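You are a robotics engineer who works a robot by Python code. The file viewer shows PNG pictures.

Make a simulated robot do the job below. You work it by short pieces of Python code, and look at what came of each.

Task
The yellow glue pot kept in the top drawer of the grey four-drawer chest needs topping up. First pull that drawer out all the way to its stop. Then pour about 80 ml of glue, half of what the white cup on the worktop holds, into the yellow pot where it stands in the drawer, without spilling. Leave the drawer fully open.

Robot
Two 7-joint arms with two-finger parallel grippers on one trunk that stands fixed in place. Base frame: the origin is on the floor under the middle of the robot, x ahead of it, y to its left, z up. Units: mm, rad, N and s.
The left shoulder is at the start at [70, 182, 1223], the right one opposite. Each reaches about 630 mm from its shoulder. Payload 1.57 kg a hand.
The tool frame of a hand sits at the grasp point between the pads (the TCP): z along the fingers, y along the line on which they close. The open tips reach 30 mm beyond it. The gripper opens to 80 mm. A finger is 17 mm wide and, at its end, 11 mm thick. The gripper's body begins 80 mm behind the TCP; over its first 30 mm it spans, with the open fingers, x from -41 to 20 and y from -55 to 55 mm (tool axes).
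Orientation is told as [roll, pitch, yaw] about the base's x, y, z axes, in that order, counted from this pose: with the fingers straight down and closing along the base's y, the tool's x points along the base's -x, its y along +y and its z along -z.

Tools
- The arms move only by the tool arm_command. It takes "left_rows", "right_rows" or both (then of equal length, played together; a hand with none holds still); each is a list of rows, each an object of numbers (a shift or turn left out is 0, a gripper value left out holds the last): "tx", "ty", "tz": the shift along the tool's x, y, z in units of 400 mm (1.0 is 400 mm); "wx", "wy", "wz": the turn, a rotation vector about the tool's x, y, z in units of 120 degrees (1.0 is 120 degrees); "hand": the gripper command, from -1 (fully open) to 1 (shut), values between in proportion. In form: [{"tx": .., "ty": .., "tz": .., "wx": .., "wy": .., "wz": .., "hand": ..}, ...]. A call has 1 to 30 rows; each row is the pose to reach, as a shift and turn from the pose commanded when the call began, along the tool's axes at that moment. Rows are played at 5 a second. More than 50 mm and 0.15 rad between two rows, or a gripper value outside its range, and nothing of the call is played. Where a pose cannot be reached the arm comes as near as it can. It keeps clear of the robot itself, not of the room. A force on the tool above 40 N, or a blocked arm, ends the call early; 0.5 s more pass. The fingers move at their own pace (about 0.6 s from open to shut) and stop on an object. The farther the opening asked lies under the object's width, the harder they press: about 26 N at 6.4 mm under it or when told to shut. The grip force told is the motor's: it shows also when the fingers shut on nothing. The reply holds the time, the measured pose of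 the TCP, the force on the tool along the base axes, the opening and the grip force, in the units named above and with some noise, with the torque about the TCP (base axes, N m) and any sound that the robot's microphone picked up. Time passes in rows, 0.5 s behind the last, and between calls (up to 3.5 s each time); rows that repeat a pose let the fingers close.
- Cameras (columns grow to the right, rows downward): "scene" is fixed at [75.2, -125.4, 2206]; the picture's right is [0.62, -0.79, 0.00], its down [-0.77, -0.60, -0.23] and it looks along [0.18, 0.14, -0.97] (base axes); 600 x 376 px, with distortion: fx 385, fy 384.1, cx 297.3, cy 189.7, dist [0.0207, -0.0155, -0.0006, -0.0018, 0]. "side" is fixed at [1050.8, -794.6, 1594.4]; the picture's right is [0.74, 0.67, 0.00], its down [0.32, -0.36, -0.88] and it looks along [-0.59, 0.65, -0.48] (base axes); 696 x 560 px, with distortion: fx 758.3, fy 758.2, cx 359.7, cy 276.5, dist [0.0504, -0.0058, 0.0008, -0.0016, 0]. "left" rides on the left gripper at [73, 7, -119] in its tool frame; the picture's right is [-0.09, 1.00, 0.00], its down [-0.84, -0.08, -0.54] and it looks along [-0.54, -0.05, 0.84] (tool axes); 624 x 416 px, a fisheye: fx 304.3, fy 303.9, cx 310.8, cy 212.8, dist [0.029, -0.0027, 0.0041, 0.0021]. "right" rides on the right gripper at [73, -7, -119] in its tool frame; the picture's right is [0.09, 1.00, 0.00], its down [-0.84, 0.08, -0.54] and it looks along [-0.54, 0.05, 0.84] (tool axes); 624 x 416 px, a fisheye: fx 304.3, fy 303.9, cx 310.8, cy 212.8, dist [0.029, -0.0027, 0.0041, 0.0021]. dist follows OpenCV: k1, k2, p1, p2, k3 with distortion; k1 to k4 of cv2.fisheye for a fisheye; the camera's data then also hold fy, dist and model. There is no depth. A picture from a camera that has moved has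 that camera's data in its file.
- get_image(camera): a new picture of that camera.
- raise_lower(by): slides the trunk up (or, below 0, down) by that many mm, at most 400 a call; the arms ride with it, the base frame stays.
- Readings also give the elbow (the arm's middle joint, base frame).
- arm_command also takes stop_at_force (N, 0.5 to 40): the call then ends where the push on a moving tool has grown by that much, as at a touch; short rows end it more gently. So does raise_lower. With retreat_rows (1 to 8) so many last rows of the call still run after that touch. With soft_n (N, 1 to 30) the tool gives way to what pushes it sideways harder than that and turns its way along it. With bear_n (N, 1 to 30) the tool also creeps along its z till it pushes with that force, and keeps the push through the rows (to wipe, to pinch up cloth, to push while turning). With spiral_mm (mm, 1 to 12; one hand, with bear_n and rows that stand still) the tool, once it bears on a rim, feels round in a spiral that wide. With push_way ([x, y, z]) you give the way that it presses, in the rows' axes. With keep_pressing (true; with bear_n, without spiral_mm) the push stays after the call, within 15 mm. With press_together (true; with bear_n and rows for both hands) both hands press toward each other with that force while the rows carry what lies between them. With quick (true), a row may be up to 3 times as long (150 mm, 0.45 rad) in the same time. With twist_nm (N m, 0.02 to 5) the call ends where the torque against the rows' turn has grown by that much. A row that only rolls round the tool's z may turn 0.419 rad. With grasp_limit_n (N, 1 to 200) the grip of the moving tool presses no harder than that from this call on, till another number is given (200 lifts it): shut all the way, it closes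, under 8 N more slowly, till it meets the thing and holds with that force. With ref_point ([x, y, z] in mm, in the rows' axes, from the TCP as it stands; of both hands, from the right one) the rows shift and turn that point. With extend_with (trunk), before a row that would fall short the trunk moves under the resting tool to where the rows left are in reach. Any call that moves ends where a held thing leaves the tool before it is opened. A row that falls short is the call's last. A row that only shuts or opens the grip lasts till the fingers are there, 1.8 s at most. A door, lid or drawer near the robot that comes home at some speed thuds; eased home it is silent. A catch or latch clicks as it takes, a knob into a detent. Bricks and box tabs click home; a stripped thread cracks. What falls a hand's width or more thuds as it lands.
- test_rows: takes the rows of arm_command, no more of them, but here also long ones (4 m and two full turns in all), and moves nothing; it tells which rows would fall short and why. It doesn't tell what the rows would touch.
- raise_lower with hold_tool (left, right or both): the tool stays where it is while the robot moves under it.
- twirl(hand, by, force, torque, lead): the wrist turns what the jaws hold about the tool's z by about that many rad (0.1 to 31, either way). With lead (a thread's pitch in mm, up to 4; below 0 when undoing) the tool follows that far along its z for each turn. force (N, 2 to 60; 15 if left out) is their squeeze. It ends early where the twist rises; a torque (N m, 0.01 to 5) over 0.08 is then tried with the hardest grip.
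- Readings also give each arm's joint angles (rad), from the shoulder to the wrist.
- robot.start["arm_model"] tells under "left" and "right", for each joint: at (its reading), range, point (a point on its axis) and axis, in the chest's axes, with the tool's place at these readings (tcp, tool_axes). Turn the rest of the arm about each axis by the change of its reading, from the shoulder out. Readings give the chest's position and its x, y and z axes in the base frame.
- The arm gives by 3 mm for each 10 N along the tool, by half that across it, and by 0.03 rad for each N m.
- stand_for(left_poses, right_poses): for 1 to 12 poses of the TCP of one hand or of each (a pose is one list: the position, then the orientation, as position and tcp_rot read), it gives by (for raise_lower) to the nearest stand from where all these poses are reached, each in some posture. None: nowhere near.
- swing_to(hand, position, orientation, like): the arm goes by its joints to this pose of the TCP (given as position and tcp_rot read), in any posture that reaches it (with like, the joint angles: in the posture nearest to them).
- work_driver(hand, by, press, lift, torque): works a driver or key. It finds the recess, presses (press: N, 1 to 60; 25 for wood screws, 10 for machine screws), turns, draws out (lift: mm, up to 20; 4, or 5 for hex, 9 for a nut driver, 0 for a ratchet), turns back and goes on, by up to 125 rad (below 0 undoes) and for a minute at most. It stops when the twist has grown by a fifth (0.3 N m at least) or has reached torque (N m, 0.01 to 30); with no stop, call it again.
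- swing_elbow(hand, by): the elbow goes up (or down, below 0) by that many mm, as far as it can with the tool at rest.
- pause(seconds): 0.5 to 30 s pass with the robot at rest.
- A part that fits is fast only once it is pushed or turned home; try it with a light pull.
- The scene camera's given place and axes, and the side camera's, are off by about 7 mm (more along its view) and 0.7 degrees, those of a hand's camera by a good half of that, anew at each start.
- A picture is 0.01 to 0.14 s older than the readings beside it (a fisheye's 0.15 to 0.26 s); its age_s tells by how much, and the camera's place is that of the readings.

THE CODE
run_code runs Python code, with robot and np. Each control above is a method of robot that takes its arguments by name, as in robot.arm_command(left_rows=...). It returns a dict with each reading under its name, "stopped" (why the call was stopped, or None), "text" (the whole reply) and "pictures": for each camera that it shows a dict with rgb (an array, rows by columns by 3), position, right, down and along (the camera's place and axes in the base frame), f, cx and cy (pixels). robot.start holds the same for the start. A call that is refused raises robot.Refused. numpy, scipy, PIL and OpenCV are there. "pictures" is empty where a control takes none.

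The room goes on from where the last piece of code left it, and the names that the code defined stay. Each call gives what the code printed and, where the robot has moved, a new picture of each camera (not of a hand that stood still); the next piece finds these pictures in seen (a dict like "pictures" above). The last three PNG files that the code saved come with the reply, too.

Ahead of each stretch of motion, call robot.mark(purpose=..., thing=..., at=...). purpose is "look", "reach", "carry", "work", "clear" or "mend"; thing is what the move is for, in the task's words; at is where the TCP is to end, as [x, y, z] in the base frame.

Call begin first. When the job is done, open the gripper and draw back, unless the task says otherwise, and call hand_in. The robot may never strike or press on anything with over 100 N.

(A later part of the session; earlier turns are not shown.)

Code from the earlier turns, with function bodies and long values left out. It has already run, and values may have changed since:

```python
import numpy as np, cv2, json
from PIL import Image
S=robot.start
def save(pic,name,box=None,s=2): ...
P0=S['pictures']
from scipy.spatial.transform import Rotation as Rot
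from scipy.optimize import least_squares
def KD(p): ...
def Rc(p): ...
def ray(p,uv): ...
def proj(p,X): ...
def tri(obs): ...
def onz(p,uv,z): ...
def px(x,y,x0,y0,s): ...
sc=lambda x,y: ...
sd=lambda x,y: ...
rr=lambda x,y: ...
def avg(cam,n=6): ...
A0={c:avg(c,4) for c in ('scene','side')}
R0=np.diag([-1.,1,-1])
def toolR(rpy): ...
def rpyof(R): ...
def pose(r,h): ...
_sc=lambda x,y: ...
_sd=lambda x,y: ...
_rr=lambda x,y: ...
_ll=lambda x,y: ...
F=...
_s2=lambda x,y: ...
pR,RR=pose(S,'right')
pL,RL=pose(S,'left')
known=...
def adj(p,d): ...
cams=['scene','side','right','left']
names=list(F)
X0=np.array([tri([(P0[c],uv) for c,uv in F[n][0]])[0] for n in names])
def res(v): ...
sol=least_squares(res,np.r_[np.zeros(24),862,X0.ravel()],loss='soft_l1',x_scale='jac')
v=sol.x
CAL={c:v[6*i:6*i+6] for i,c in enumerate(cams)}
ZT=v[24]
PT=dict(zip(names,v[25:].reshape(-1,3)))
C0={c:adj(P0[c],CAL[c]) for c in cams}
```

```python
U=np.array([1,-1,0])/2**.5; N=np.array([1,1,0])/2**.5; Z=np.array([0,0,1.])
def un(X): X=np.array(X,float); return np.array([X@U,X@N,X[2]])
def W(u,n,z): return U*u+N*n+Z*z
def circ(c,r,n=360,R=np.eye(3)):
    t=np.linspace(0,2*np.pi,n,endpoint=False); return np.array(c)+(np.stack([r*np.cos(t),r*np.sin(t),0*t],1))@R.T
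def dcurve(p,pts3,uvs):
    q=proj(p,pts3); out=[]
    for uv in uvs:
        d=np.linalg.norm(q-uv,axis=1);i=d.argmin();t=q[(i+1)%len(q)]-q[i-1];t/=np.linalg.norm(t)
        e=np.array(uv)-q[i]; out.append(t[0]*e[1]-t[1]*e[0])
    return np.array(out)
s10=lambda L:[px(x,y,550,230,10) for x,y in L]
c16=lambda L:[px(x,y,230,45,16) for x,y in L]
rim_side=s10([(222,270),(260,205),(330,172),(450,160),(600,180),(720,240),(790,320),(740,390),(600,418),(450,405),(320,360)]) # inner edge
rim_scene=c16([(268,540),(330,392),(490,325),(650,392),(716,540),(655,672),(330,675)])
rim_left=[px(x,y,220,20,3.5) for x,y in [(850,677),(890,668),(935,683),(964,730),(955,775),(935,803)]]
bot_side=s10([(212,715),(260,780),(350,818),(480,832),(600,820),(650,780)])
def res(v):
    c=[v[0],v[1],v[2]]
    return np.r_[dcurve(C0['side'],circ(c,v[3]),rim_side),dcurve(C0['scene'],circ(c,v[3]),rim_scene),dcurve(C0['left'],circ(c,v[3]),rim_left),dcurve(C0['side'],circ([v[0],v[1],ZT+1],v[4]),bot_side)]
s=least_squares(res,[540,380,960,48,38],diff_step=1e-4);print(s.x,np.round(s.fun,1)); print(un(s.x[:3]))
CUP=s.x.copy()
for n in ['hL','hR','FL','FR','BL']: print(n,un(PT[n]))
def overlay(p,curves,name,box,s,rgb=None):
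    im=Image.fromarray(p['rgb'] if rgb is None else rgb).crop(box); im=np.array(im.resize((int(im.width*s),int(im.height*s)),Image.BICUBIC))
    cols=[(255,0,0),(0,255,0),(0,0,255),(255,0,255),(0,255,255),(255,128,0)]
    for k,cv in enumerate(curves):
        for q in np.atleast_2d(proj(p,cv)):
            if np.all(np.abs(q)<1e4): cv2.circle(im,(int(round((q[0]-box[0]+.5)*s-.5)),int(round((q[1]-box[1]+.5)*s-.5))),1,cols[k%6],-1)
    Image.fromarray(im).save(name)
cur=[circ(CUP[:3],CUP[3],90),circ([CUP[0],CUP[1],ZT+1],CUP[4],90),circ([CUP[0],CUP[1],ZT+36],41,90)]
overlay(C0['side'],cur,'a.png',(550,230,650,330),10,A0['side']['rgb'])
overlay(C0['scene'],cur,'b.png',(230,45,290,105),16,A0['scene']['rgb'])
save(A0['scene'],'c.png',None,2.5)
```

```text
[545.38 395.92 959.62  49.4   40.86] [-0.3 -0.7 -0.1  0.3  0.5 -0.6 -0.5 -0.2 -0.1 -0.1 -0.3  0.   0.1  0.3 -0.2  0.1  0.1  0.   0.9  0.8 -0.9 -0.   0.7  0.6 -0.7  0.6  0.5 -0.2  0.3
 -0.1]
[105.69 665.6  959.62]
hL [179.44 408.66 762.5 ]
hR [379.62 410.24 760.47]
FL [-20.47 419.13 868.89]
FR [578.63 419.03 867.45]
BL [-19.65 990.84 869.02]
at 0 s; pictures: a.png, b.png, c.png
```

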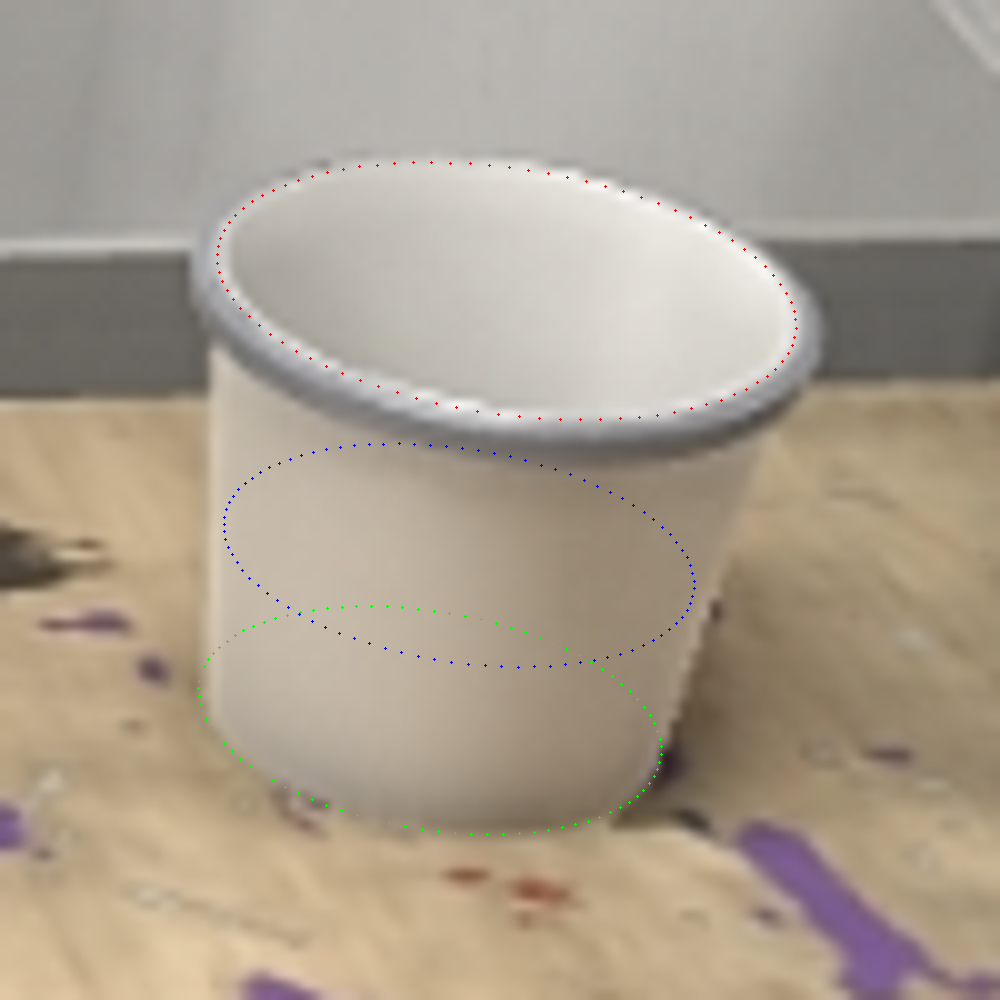

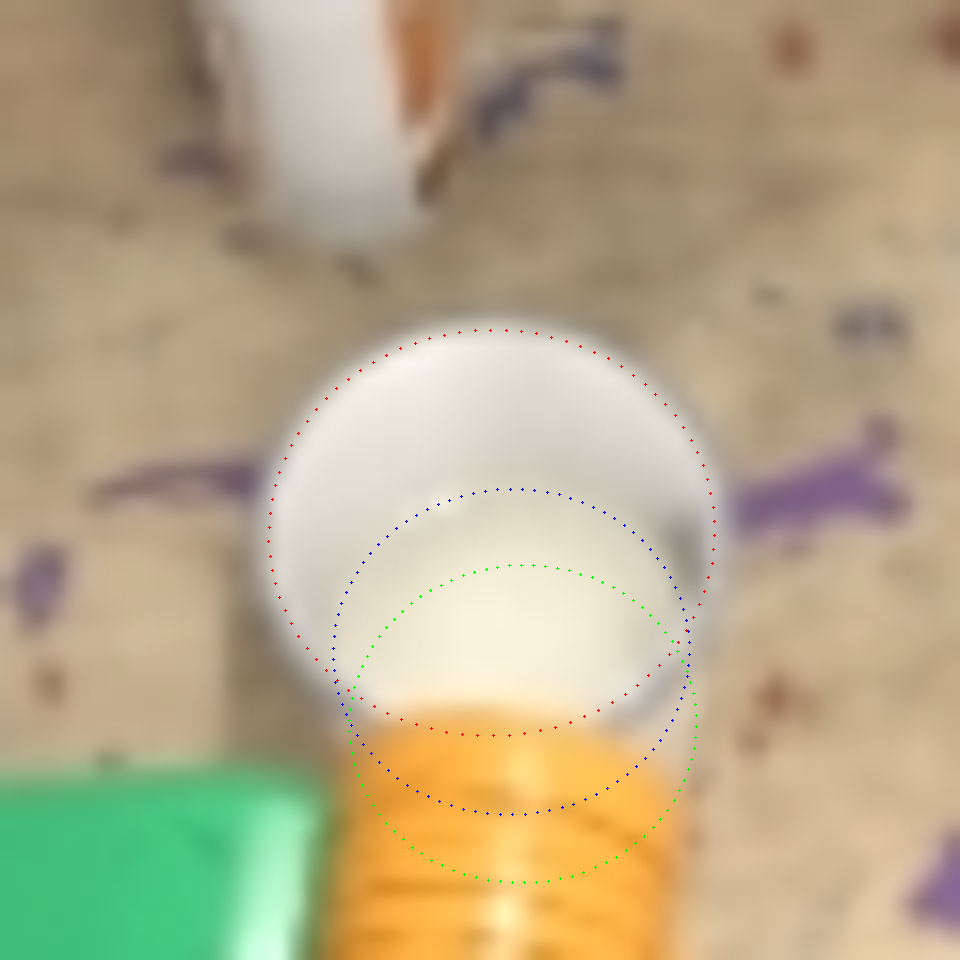

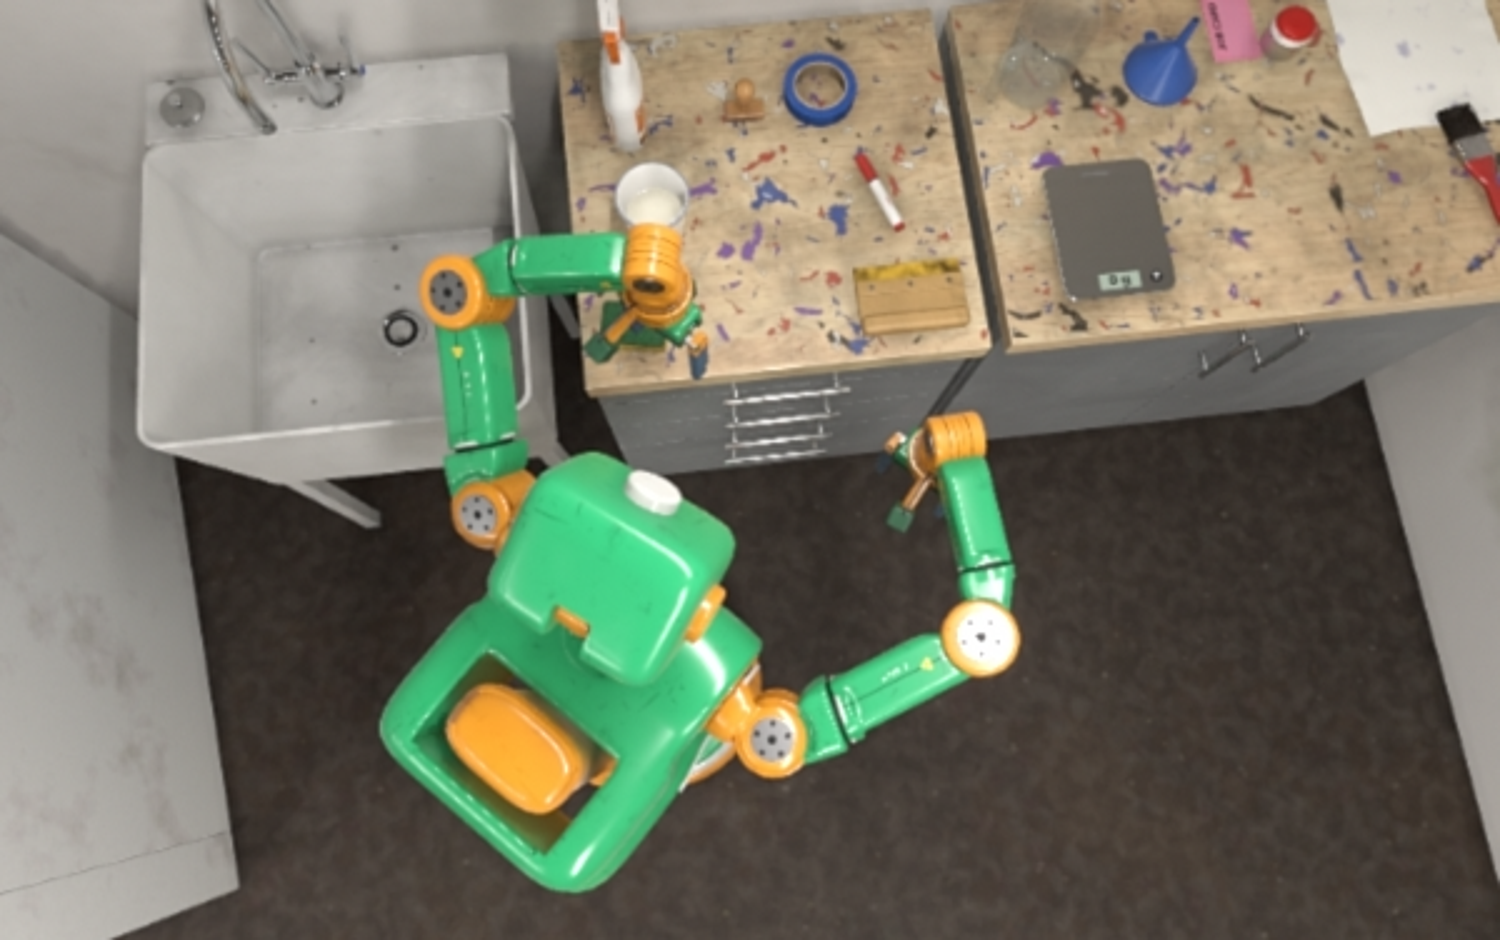

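```python
AM=S['arm_model']; CH0=np.array(S['chest position']); CA0=np.array(S['chest axes']).T
def fk(h,q,chz=None,full=False):
    m=AM[h];R=np.eye(3);t=np.zeros(3);pts=[];axs=[]
    for i in range(7):
        a=np.array(m['axis'][i]);a=a/np.linalg.norm(a);p=np.array(m['point'][i])
        pts.append(R@p+t);axs.append(R@a)
        Ri=Rot.from_rotvec(a*(q[i]-m['at'][i])).as_matrix()
        t=t+R@(p-Ri@p);R=R@Ri
    ch=CH0.copy()
    if chz is not None: ch[2]=chz
    P=CA0@(R@np.array(m['tcp'])+t)+ch;RR=CA0@R@np.array(m['tool_axes']).T
    if full: return P,RR,np.array(pts)@CA0.T+ch,np.array(axs)@CA0.T
    return P,RR
def ik(h,P,R,q0,chz=None,it=80,center=0.0):
    q=np.array(q0,float);rg=np.array(AM[h]['range']);mid=rg.mean(1);hw=(rg[:,1]-rg[:,0])/2
    for k in range(it):
        p,r,pts,ax=fk(h,q,chz,True)
        e=np.r_[(P-p)/200,Rot.from_matrix(R@r.T).as_rotvec()]
        J=np.vstack([np.cross(ax,p-pts).T/200,ax.T])
        Ji=J.T@np.linalg.inv(J@J.T+1e-3*np.eye(6));dq=Ji@e
        if center and k<it-10: dq+=(np.eye(7)-Ji@J)@(-center*((q-mid)/hw)**5)
        n=np.abs(dq).max()
        if n>.3:dq*=.3/n
        q=np.clip(q+dq,rg[:,0],rg[:,1])
        if n<1e-4:break
    p,r=fk(h,q,chz)
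    return q,np.linalg.norm(P-p),np.linalg.norm(Rot.from_matrix(R@r.T).as_rotvec()),np.minimum(q-rg[:,0],rg[:,1]-q).min()
for h in ('left','right'):
    p,r,pts,ax=fk(h,S[h+'_joint angles'],None,True);print(p,S[h+'_position'],np.linalg.norm(pts[3]-pts[1]),np.linalg.norm(pts[5]-pts[3]),np.linalg.norm(p-pts[5]))
    for q4 in (0.035,0.2,0.4,0.6,1.0,2.0,2.51):
        q=np.array(S[h+'_joint angles']);q[3]=q4;pts=fk(h,q,None,True)[2];print(q4,round(np.linalg.norm(pts[5]-pts[1])),end='; ')
    print()
print('col top',onz(C0['scene'],(517/2.5,745/2.5),1320))
print('col top',tri([(C0['scene'],(517/2.5,745/2.5)),(C0['side'],(182,47))]))
print('col foot front',onz(C0['side'],(245,517),280))
print('postL foot',un(onz(C0['right'],px(830,480,300,30,4),761.5)),'bar at post',un(onz(C0['right'],px(797,398,300,30,4),761.5)))
print('h2 post foot',un(onz(C0['side'],px(285,1147,420,220,4),627)),un(onz(C0['side'],px(195,1145,420,220,4),627)))
for nm,uv,z in [('sponge',(540,400),900),('sponge',(720,262),900),('sponge',(800,385),900)]:
    print(nm,un(onz(C0['left'],px(*uv,220,20,3.5),z)))
print('sponge corner',un(tri([(C0['left'],px(720,262,220,20,3.5)),(C0['side'],px(252,180,420,220,4))])[0]))
print('bottle foot',un(onz(C0['scene'],px(255,303,200,0,5),ZT)))
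print('bottle trigger',un(tri([(C0['scene'],px(228,122,200,0,5)),(C0['side'],(684,193))])[0]))
print('sink corner',un(tri([(C0['scene'],(527/2.5,405/2.5)),(C0['side'],(436,254))])[0]))
```

```text
[ 333.31  177.71 1171.22] [335.7, 177.7, 1171.5] 219.53757899148644 202.81816329319338 210.00438300274243
0.035 421; 0.2 422; 0.4 421; 0.6 414; 1.0 390; 2.0 265; 2.51 174; 
[ 413.65 -144.81 1046.89] [416.0, -143.9, 1045.2] 219.5257155372561 202.81186333065276 210.00335920619548
0.035 421; 0.2 422; 0.4 420; 0.6 414; 1.0 390; 2.0 265; 2.51 174; 
col top [ -77.3   -6.2 1320. ]
col top (array([ -81.46,   -4.11, 1298.81]), [[0.1, 0.4], [0.5, -0.0]])
col foot front [ 14.11 -40.16 280.  ]
postL foot [199.67 448.27 761.5 ] bar at post [199.02 407.01 761.5 ]
h2 post foot [364.15 447.11 627.  ] [361.65 409.38 627.  ]
sponge [ 97.03 463.21 900.  ]
sponge [  9.3 476.4 900. ]
sponge [ 18.74 538.73 900.  ]
sponge corner [  9.14 477.54 898.83]
bottle foot [ 73.03 793.81 869.06]
bottle trigger [  77.5   804.67 1070.48]
sink corner [-106.29  404.07  863.84]
at 0 s; pictures: none, as the robot has not moved
```

```python
def Rh(al,sg=1):
    z=N*np.cos(al)-Z*np.sin(al); x=-U*sg; y=np.cross(z,x); return np.array([x,y,z]).T
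for chz in (1122,1090):
  for al in (20,30,40):
    for sg in (1,-1):
        q=np.array(S['right_joint angles']);out=[]
        if sg<0:q[6]+=np.pi
        for n in (330,400,300,200,100,0,-60):
            q,e,er,m=ik('right',W(279.5,n,766),Rh(np.radians(al),sg),q,chz,center=.1)
            out.append((n,round(e),round(m,2)))
            if n in(400,0): out.append(np.round(q,1).tolist())
        print(chz,al,sg,out)
print(robot.stand_for(right_poses=[list(W(279.5,n,766))+list(rpyof(Rh(np.radians(30)))) for n in (330,400,200,0)])['text'])
```

```text
1122 20 1 [(330, 0, np.float64(0.69)), (400, 0, np.float64(0.4)), [0.8, -0.0, -1.6, 0.6, -1.9, -0.3, -1.8], (300, 0, np.float64(0.52)), (200, 0, np.float64(0.63)), (100, 0, np.float64(0.75)), (0, 0, np.float64(0.64)), [-0.0, 1.3, -1.6, 1.6, -2.2, -1.0, -1.9], (-60, 0, np.float64(0.58))]
1122 20 -1 [(330, 0, np.float64(0.68)), (400, 0, np.float64(0.4)), [0.8, -0.0, -1.7, 0.6, -1.8, -0.3, 1.4], (300, 0, np.float64(0.86)), (200, 0, np.float64(0.82)), (100, 0, np.float64(0.75)), (0, 0, np.float64(0.65)), [-0.0, 1.3, -1.6, 1.6, -2.2, -1.0, 1.2], (-60, 0, np.float64(0.59))]
1122 30 1 [(330, 0, np.float64(0.32)), (400, 0, np.float64(0.38)), [0.6, -0.0, -1.0, 0.8, -2.4, 0.2, -1.9], (300, 0, np.float64(0.35)), (200, 0, np.float64(0.54)), (100, 0, np.float64(0.55)), (0, 0, np.float64(0.67)), [-0.2, 1.4, -1.3, 1.8, -2.1, -0.7, -2.0], (-60, 0, np.float64(0.65))]
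1122 30 -1 [(330, 0, np.float64(0.36)), (400, 0, np.float64(0.34)), [0.6, -0.1, -0.8, 0.8, -2.4, 0.3, 1.1], (300, 0, np.float64(0.41)), (200, 0, np.float64(0.65)), (100, 0, np.float64(0.52)), (0, 0, np.float64(0.22)), [-0.9, 0.3, 0.4, 1.8, -1.3, 1.0, -0.3], (-60, 0, np.float64(0.3))]
1122 40 1 [(330, 0, np.float64(0.15)), (400, 0, np.float64(0.38)), [0.8, 0.0, -1.3, 0.9, -2.5, 0.4, -1.3], (300, 0, np.float64(0.15)), (200, 0, np.float64(0.29)), (100, 0, np.float64(0.39)), (0, 0, np.float64(0.46)), [-0.4, 1.5, -1.1, 2.1, -1.8, -0.5, -2.3], (-60, 0, np.float64(0.62))]
1122 40 -1 [(330, 0, np.float64(0.16)), (400, 0, np.float64(0.36)), [0.8, -0.0, -1.2, 0.9, -2.5, 0.4, 1.7], (300, 0, np.float64(0.16)), (200, 0, np.float64(0.33)), (100, 0, np.float64(0.39)), (0, 0, np.float64(0.19)), [-1.0, 0.3, 0.5, 2.1, -1.6, 1.0, 0.0], (-60, 0, np.float64(0.29))]
1090 20 1 [(330, 0, np.float64(0.52)), (400, 0, np.float64(0.45)), [0.5, 0.0, -0.9, 1.0, -2.2, 0.1, -2.1], (300, 0, np.float64(0.56)), (200, 0, np.float64(0.63)), (100, 0, np.float64(0.56)), (0, 0, np.float64(0.64)), [-0.2, 1.4, -1.4, 1.8, -2.2, -1.0, -1.9], (-60, 0, np.float64(0.58))]
1090 20 -1 [(330, 0, np.float64(0.57)), (400, 0, np.float64(0.39)), [0.5, -0.0, -0.8, 1.0, -2.0, 0.2, 0.8], (300, 0, np.float64(0.59)), (200, 0, np.float64(0.63)), (100, 0, np.float64(0.38)), (0, 0, np.float64(0.26)), [-0.9, 0.2, 0.6, 1.8, -1.2, 1.2, -0.4], (-60, 0, np.float64(0.29))]
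1090 30 1 [(330, 0, np.float64(0.22)), (400, 0, np.float64(0.26)), [0.6, 0.0, -0.9, 1.1, -2.6, 0.4, -1.7], (300, 0, np.float64(0.27)), (200, 0, np.float64(0.47)), (100, 0, np.float64(0.37)), (0, 0, np.float64(0.5)), [-0.3, 1.5, -1.2, 2.0, -2.1, -0.8, -2.1], (-60, 0, np.float64(0.68))]
1090 30 -1 [(330, 0, np.float64(0.24)), (400, 0, np.float64(0.27)), [0.5, -0.0, -0.8, 1.1, -2.6, 0.5, 1.3], (300, 0, np.float64(0.3)), (200, 0, np.float64(0.48)), (100, 0, np.float64(0.37)), (0, 0, np.float64(0.26)), [-0.9, 0.1, 0.7, 2.0, -1.5, 1.2, -0.1], (-60, 0, np.float64(0.28))]
1090 40 1 [(330, 0, np.float64(0.15)), (400, 0, np.float64(0.33)), [0.9, 0.1, -1.4, 1.1, -2.5, 0.5, -1.2], (300, 0, np.float64(0.14)), (200, 0, np.float64(0.26)), (100, 0, np.float64(0.22)), (0, 252, np.float64(0.0)), [-1.2, 0.6, 0.6, 1.8, -2.9, -1.4, -1.0], (-60, 254, np.float64(0.0))]
1090 40 -1 [(330, 0, np.float64(0.16)), (400, 0, np.float64(0.31)), [0.8, 0.1, -1.2, 1.1, -2.6, 0.6, 1.8], (300, 0, np.float64(0.15)), (200, 0, np.float64(0.29)), (100, 0, np.float64(0.22)), (0, 0, np.float64(0.26)), [-0.9, 0.1, 0.7, 2.2, -1.7, 1.3, 0.1], (-60, 0, np.float64(0.27))]
by: -200.0
at 0 s; pictures: scene, side
```

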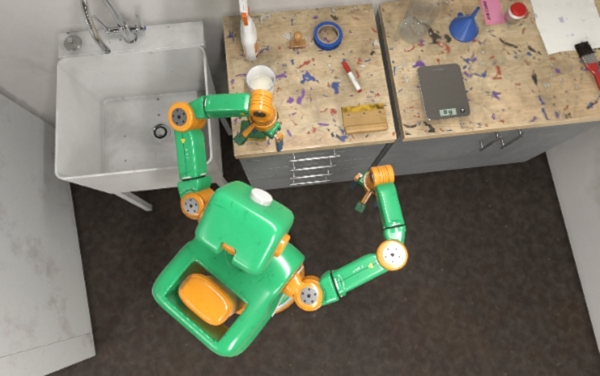

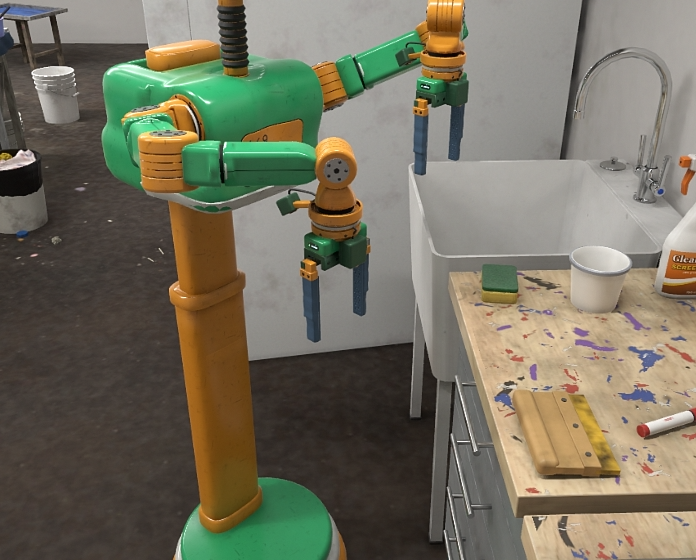

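```python
from scipy.spatial.transform import Slerp
def mkrows(cur,poses,hand=None):
    p0,R=cur;rows=[]
    for i,(p,r) in enumerate(poses):
        t=R.T@(np.array(p)-p0)/400;w=Rot.from_matrix(R.T@r).as_rotvec()/np.radians(120)
        d=dict(zip(('tx','ty','tz','wx','wy','wz'),map(float,np.r_[t,w])))
        if hand is not None: d['hand']=float(hand[i] if np.ndim(hand) else hand)
        rows.append(d)
    return rows
def line(a,b,n=None,step=35,rstep=.11,ease=False):
    ang=np.linalg.norm(Rot.from_matrix(a[1].T@b[1]).as_rotvec())
    if n is None:n=max(1,int(np.ceil(max(np.linalg.norm(b[0]-a[0])/step,ang/rstep))))
    sl=Slerp([0,1],Rot.from_matrix([a[1],b[1]]));ts=np.arange(1,n+1)/n
    if ease: ts=0.5*ts+0.5*(.5-.5*np.cos(np.pi*ts))
    return [(a[0]+(b[0]-a[0])*t,sl(min(t,1)).as_matrix()) for t in ts]
g=lambda w:1-2*w/80
cur=pose(S,'right');print(un(cur[0]))
for dz in (120,150,180):
  for al in (20,):
    RH=Rh(np.radians(al))
    ps=line(cur,(W(279.5,320,790+dz),RH),14)+[(W(279.5,n,765+dz),RH) for n in (360,400,350,300,250,200,150,100,50,0,-50)]
    print(dz,al,robot.test_rows(right_rows=mkrows(cur,ps))['text'])
for uv in [(230,209),(290,185),(205,211)]:
    o,d=ray(C0['side'],uv);print([o+d*(y-o[1])/d[1] for y in(-120,-60,0)])
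```

```text
[ 395.91  192.4  1045.2 ]
120 20 every row is in reach
150 20 every row is in reach
180 20 every row is in reach
[array([ 162.73, -120.  , 1108.7 ]), array([  83.09,  -60.  , 1065.07]), array([   3.46,    0.  , 1021.45])]
[array([ 303.92, -120.  , 1187.85]), array([ 237.07,  -60.  , 1151.4 ]), array([ 170.21,    0.  , 1114.94])]
[array([  96.43, -120.  , 1085.1 ]), array([  10.78,  -60.  , 1039.33]), array([-74.86,   0.  , 993.57])]
at 0 s; pictures: scene, side
```

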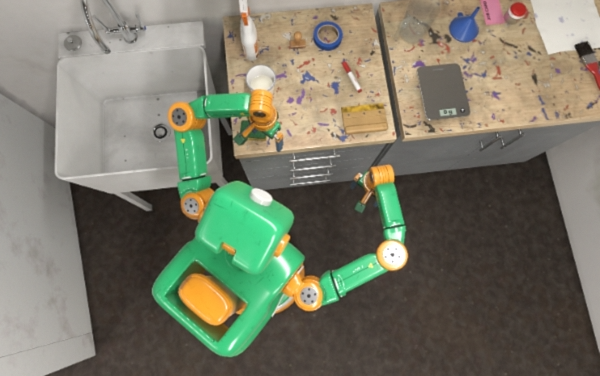

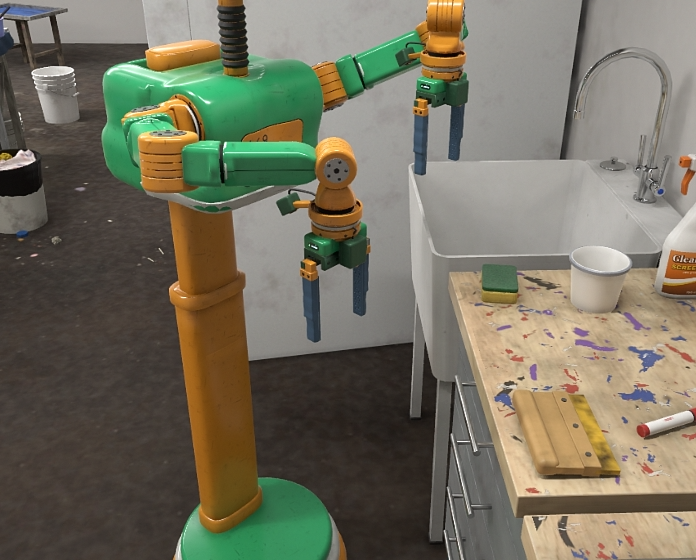

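```python
RH=Rh(np.radians(20)); BAR=W(279.5,408.7,761.5)
pre=BAR-RH[:,2]*70
robot.mark(purpose='reach',thing='top drawer handle',at=(BAR-RH[:,2]*8).tolist())
r=robot.raise_lower(by=-130);print(r['text'])
L1=robot.get_image(camera='left')['pictures']['left']
cur=pose(r,'right')
ps=line(cur,(pre,RH),14,ease=True)
r=robot.arm_command(right_rows=mkrows(cur,ps,np.linspace(-1,g(40),14)));print(r['text'])
```

```text
time_s: 2.1
left_position: [336.2, 177.9, 1041.0]
left_tcp_rot: [0.0, 0.0, 0.0]
left_ft_force: [-0.2, -0.7, 0.2]
left_moment: [0.0, -0.02, 0.0]
left_grip_width: 79.9
left_finger_force: 0.1
left_joint angles: [2.094, 0.805, -1.538, 1.724, -1.133, 1.908, -2.14]
left_elbow: [213.0, 323.1, 1175.4]
right_position: [415.8, -145.1, 915.6]
right_tcp_rot: [0.002, 0.002, 0.001]
right_ft_force: [0.5, -0.6, 0.1]
right_moment: [-0.02, 0.01, 0.01]
right_grip_width: 80.0
right_finger_force: 0.0
right_joint angles: [1.778, 0.567, -1.733, 1.428, -1.391, 1.546, -2.295]
right_elbow: [263.1, -281.2, 1128.0]
trunk travel left (down, up): [-730.0, 210.0]
chest position: [3.2, -0.7, 1093.1]
chest axes: [[1.0, 0.0, -0.0028], [0.0, 1.0, -0.0002], [0.0028, 0.0002, 1.0]]
time_s: 5.6
left_position: [335.4, 177.1, 1040.2]
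left_tcp_rot: [0.0, 0.002, 0.0]
left_ft_force: [0.8, 0.6, -0.4]
left_moment: [0.0, 0.02, -0.05]
left_grip_width: 79.9
left_finger_force: 0.1
left_joint angles: [2.091, 0.806, -1.539, 1.724, -1.134, 1.906, -2.142]
left_elbow: [213.0, 323.1, 1175.4]
right_position: [439.6, 47.6, 783.9]
right_tcp_rot: [1.221, -0.003, -0.784]
right_ft_force: [0.1, -0.9, 0.1]
right_moment: [0.02, -0.03, 0.01]
right_grip_width: 39.9
right_finger_force: 0.1
right_joint angles: [0.36, 0.316, -0.932, 1.484, -2.831, 0.25, -1.401]
right_elbow: [156.5, -233.6, 899.3]
right joints allow a turn about the tool's z of: [2.443, -1.571]
trunk travel left (down, up): [-730.0, 210.0]
chest position: [2.8, -0.2, 1093.6]
chest axes: [[1.0, -0.0001, -0.0024], [0.0001, 1.0, -0.0006], [0.0024, 0.0006, 1.0]]
at 6 s; pictures: scene, right, left, side
```

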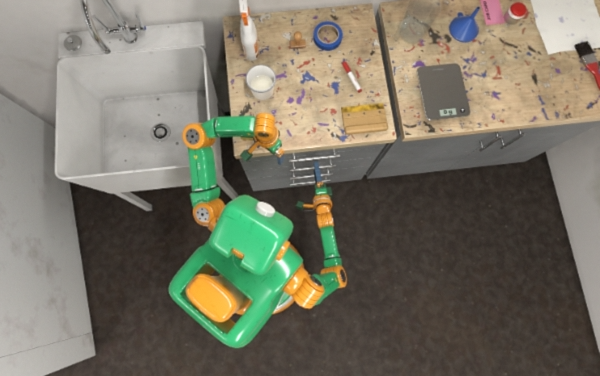

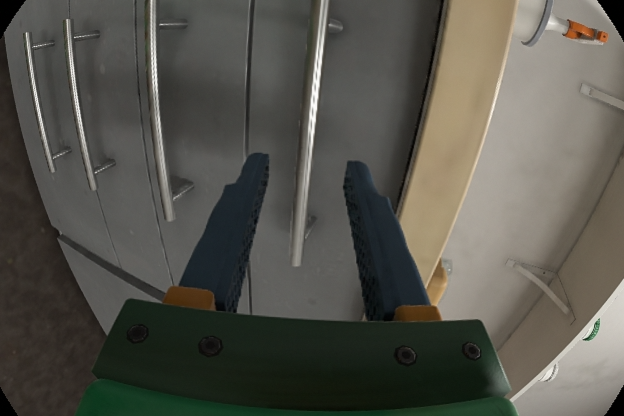

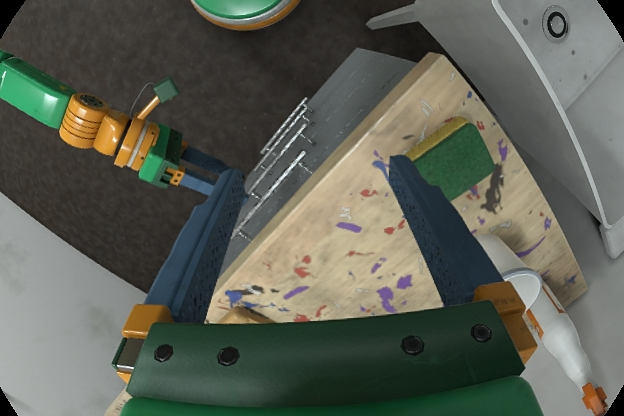

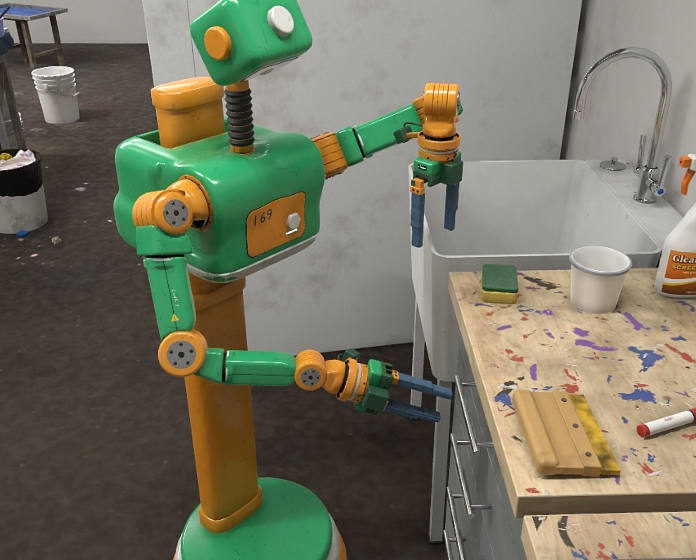

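```python
def cal(p,c): return adj(p,CAL[c])
P1={c:seen[c] for c in seen}; r1=r
pr=cal(P1['right'],'right')
bar=np.array([W(u,408.7,761.5) for u in np.linspace(179.5,379.5,41)])
bar2=bar-[0,0,134.8]
p,R=pose(r,'right')
tips=np.array([p+R@[x,y,30] for x in(-8.5,0,8.5) for y in (-31,-20,20,31)])
overlay(pr,[bar,bar2,tips,np.array([W(u,n,761.5) for u in (199.5,359.5) for n in np.linspace(408.7,447.5,6)])],'a.png',(100,0,500,330),3)
overlay(cal(P1['side'],'side'),[bar,bar2,tips],'b.png',(380,340,520,480),7)
cur=pose(r,'right');gp=BAR-RH[:,2]*10
ps=line(cur,(gp,RH),3)+[(gp-N*d,RH) for d in np.arange(20,481,20)]
print(robot.test_rows(right_rows=mkrows(cur,ps))['text'])
```

```text
every row is in reach
at 6 s; pictures: scene, side, a.png, b.png
```

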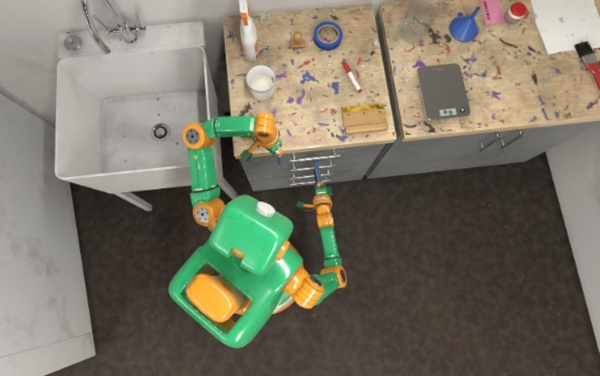

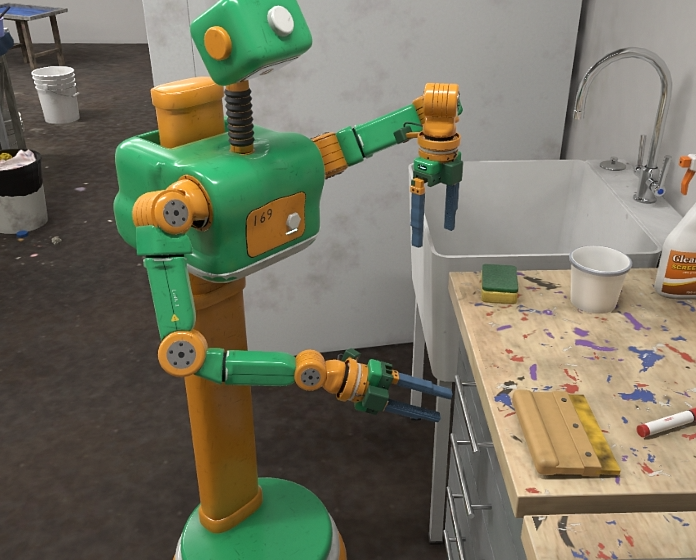

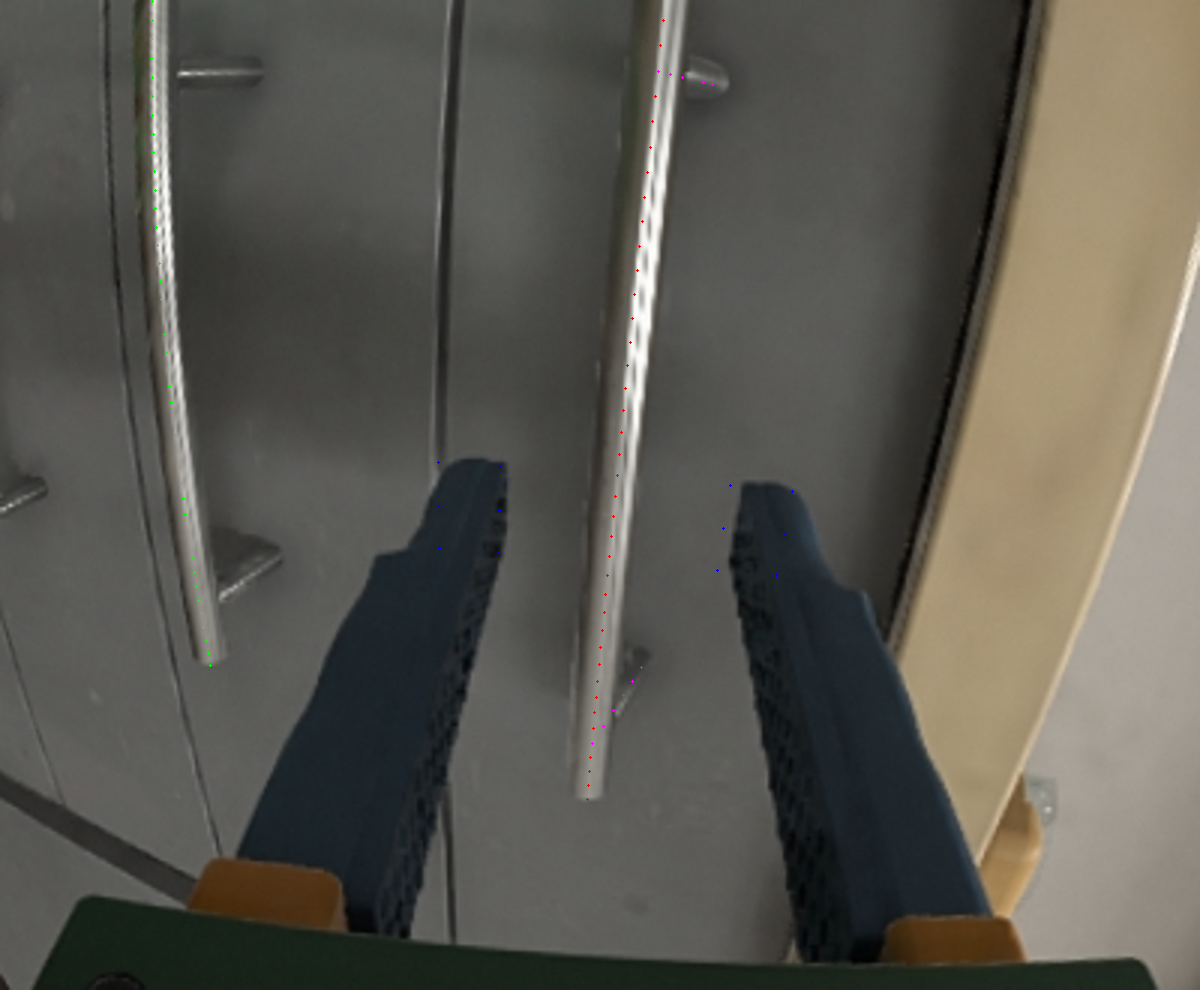

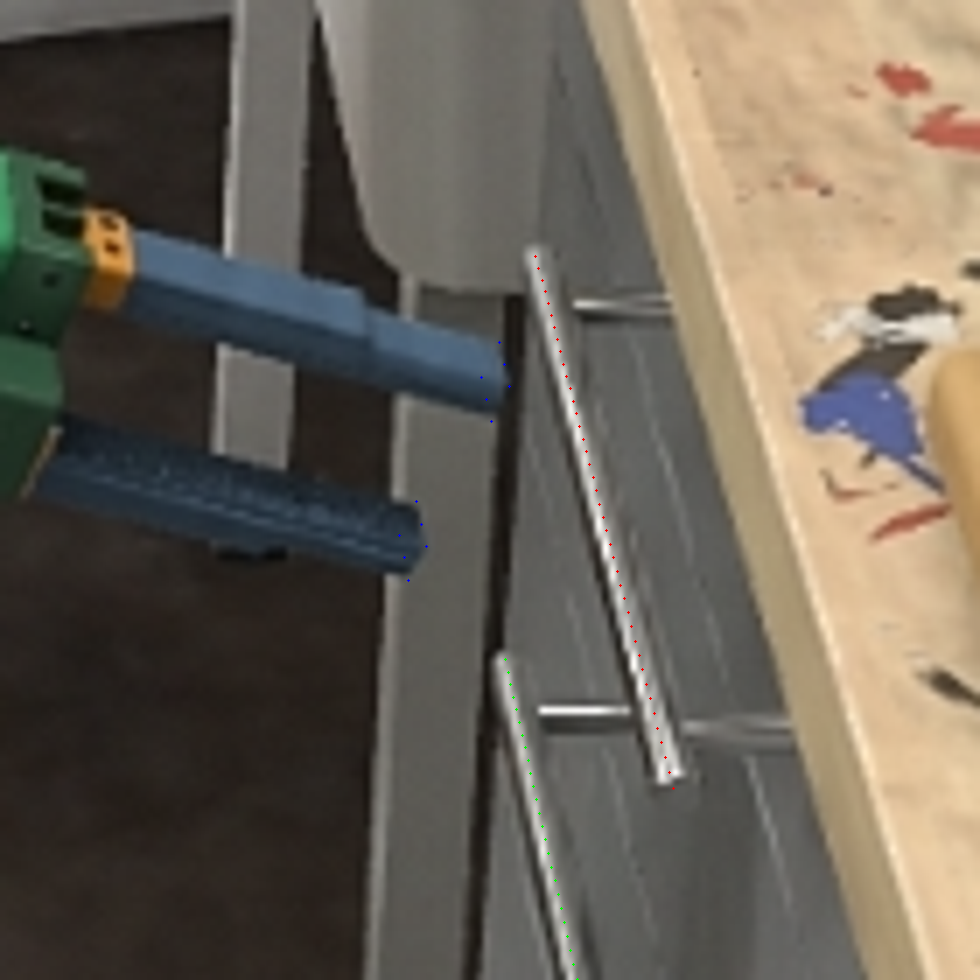

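```python
gp=BAR-RH[:,2]*8
robot.mark(purpose='reach',thing='top drawer handle',at=gp.tolist())
cur=pose(r,'right')
ps=line(cur,(gp,RH),4,ease=True)+[(gp,RH)]*2
r=robot.arm_command(right_rows=mkrows(cur,ps,[g(40),g(40),g(36),g(30),g(20),1]))
def show(r,h):
    print('stopped',r['stopped']); print('\n'.join(l for l in r['text'].split('\n') if not l.startswith(('left' if h=='right' else 'right')) and not l.startswith(('chest axes','trunk'))));print('un',un(r[h+'_position']),'F',un(r[h+'_ft_force']))
show(r,'right')
```

```text
stopped None
time_s: 7.7
right_position: [481.7, 84.5, 763.6]
right_tcp_rot: [1.219, -0.002, -0.79]
right_ft_force: [-1.8, 0.3, 0.7]
right_mean force: [-0.77, 0.29, -0.65]
right_moment: [-0.06, -0.02, -0.14]
right_grip_width: 11.8
right_finger_force: 26.1
right_joint angles: [0.574, 0.075, -1.058, 0.977, -2.752, 0.051, -1.405]
right_elbow: [200.3, -181.1, 913.1]
right joints allow a turn about the tool's z of: [2.443, -1.745]
chest position: [2.1, 1.0, 1093.2]
un [280.86 400.36 763.6 ] F [-1.48 -1.06  0.7 ]
at 8 s; pictures: scene, right, side
```

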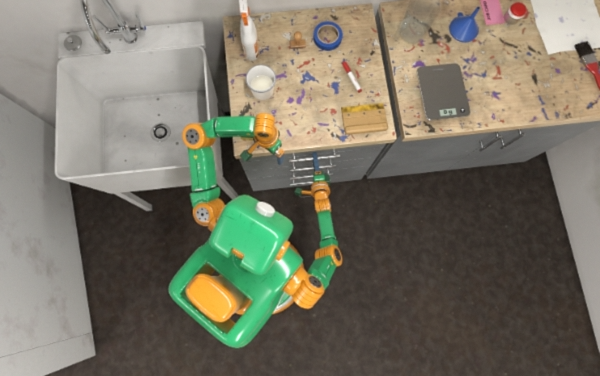

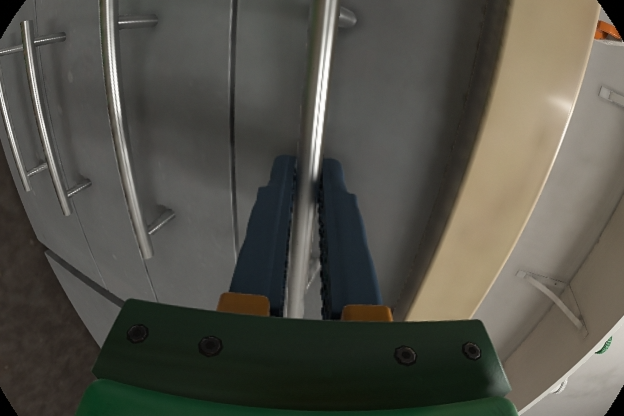

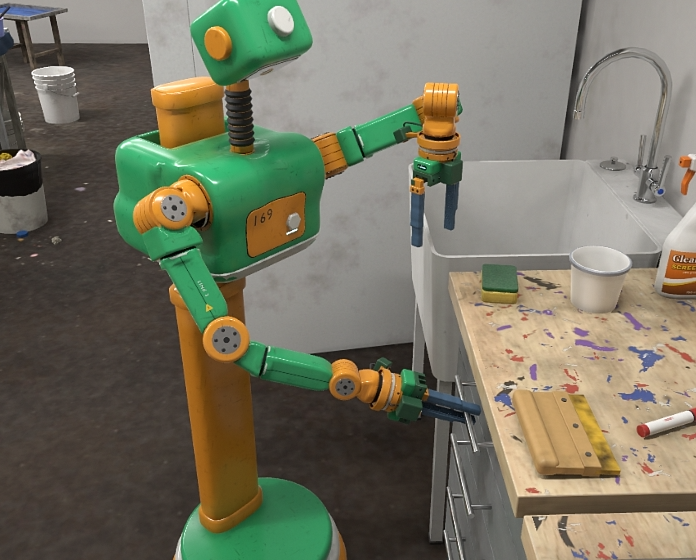

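```python
G0=np.array(r['right_position'])
robot.mark(purpose='work',thing='top drawer',at=(gp-N*220).tolist())
d=np.cumsum([2,4,6,8]+[10]*19+[6,4]); print(d[-1])
r=robot.arm_command(right_rows=mkrows((gp,RH),[(gp-N*x,RH) for x in d],1))
show(r,'right')
```

```text
220
stopped None
time_s: 13.2
right_position: [326.0, -70.3, 763.9]
right_tcp_rot: [1.218, 0.001, -0.789]
right_ft_force: [-0.5, 2.8, -1.2]
right_moment: [0.0, 0.06, 0.12]
right_grip_width: 12.0
right_finger_force: 25.9
right_joint angles: [-0.22, 0.81, -0.71, 1.899, -2.459, -0.035, -1.812]
right_elbow: [50.6, -328.3, 927.9]
right joints allow a turn about the tool's z of: [5.411, -1.571]
chest position: [2.2, 0.9, 1093.2]
un [280.23 180.81 763.9 ] F [-2.33  1.63 -1.2 ]
at 13 s; pictures: scene, right, side
```

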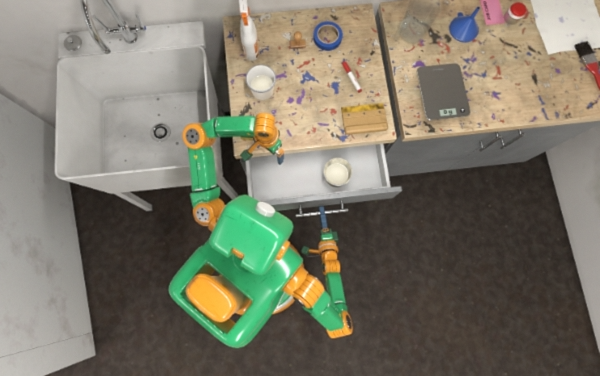

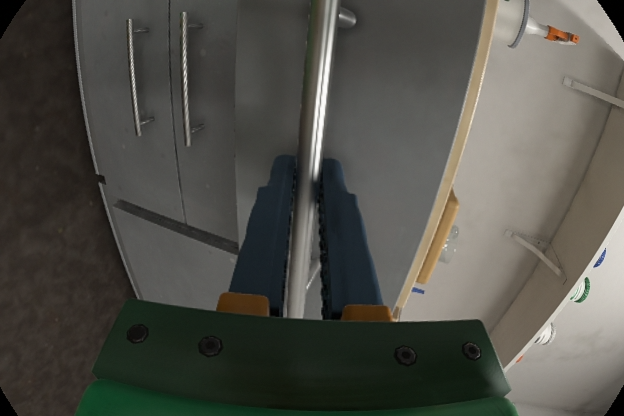

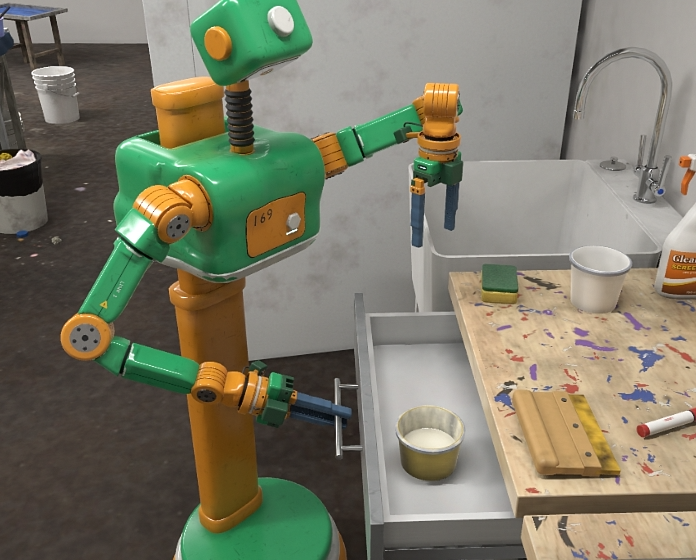

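```python
P2={c:seen[c] for c in seen}
g1=gp-N*220
robot.mark(purpose='work',thing='top drawer',at=(g1-N*180).tolist())
d=np.arange(1,29)*8.
r=robot.arm_command(right_rows=mkrows((g1,RH),[(g1-N*x,RH) for x in d],1),stop_at_force=16)
show(r,'right')
```

```text
stopped None
time_s: 22.6
right_position: [167.1, -229.4, 764.5]
right_tcp_rot: [1.224, 0.0, -0.791]
right_ft_force: [1.3, 3.2, 1.2]
right_moment: [0.02, 0.1, 0.12]
right_grip_width: 12.0
right_finger_force: 25.5
right_joint angles: [-0.81, 1.347, -0.808, 1.635, -2.431, -1.093, -1.772]
right_elbow: [33.9, -389.4, 1036.5]
right joints allow a turn about the tool's z of: [4.887, -1.396]
chest position: [1.7, 1.0, 1093.0]
un [280.37 -44.05 764.5 ] F [-1.34  3.18  1.2 ]
at 23 s; pictures: scene, right, side
```

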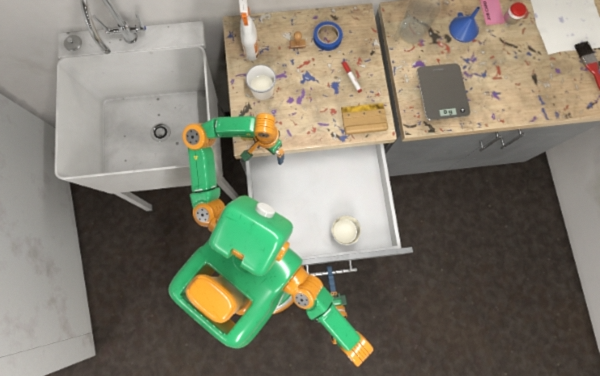

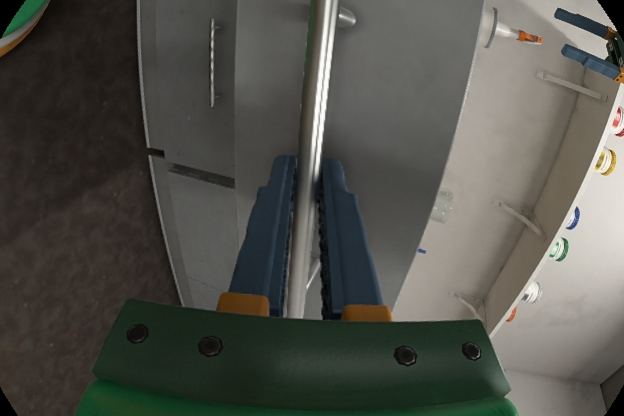

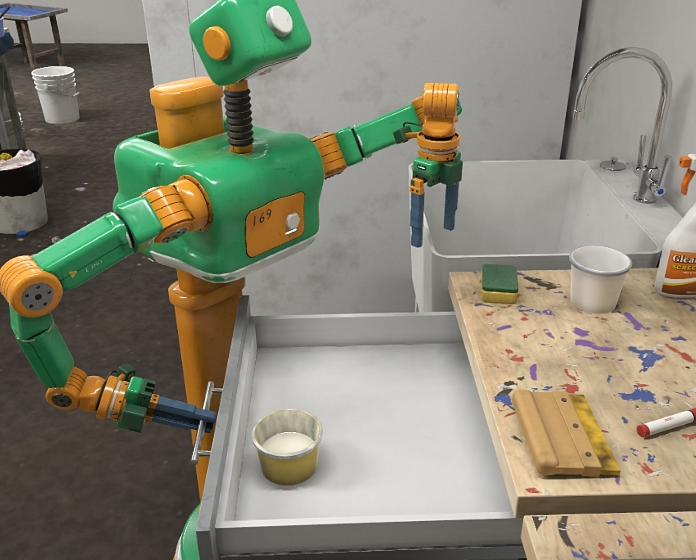

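```python
P3={c:seen[c] for c in seen}
ps_=cal(P3['side'],'side')
print('front corner',un(onz(ps_,(242,296),829)),onz(ps_,(242,296),829))
print('front corner R',un(tri([(ps_,(197,530)),(cal(P3['scene'],'scene'),(413,252))])[0]))
def rbox(cx,hx,hy,rr,z):
    out=[]
    for k,(sx,sy) in enumerate([(1,1),(-1,1),(-1,-1),(1,-1)]):
        for t in np.linspace(k*np.pi/2,(k+1)*np.pi/2,10): out.append([cx+sx*(hx-rr)+rr*np.cos(t),sy*(hy-rr)+rr*np.sin(t),z])
    return np.array(out)
overlay(C0['side'],[rbox(-80,42,72,30,z) for z in (1300,830,700,400)],'a.png',(120,20,320,560),2.5)
overlay(C0['scene'],[rbox(-80,42,72,30,1300)],'b.png',(160,250,260,350),8)
save(P3['side'],'c.png',(150,250,330,500),5)
g2=g1-N*224
print(robot.test_rows(right_rows=mkrows((g2,RH),[(g2-N*x,RH) for x in (10,20,30,40,60,80,100,120)],1))['text'])
```

```text
front corner [ -9.55   9.02 829.  ] [ -0.37  13.13 829.  ]
front corner R [579.51   4.44 826.53]
every row is in reach
at 23 s; pictures: scene, side, a.png, b.png, c.png
```

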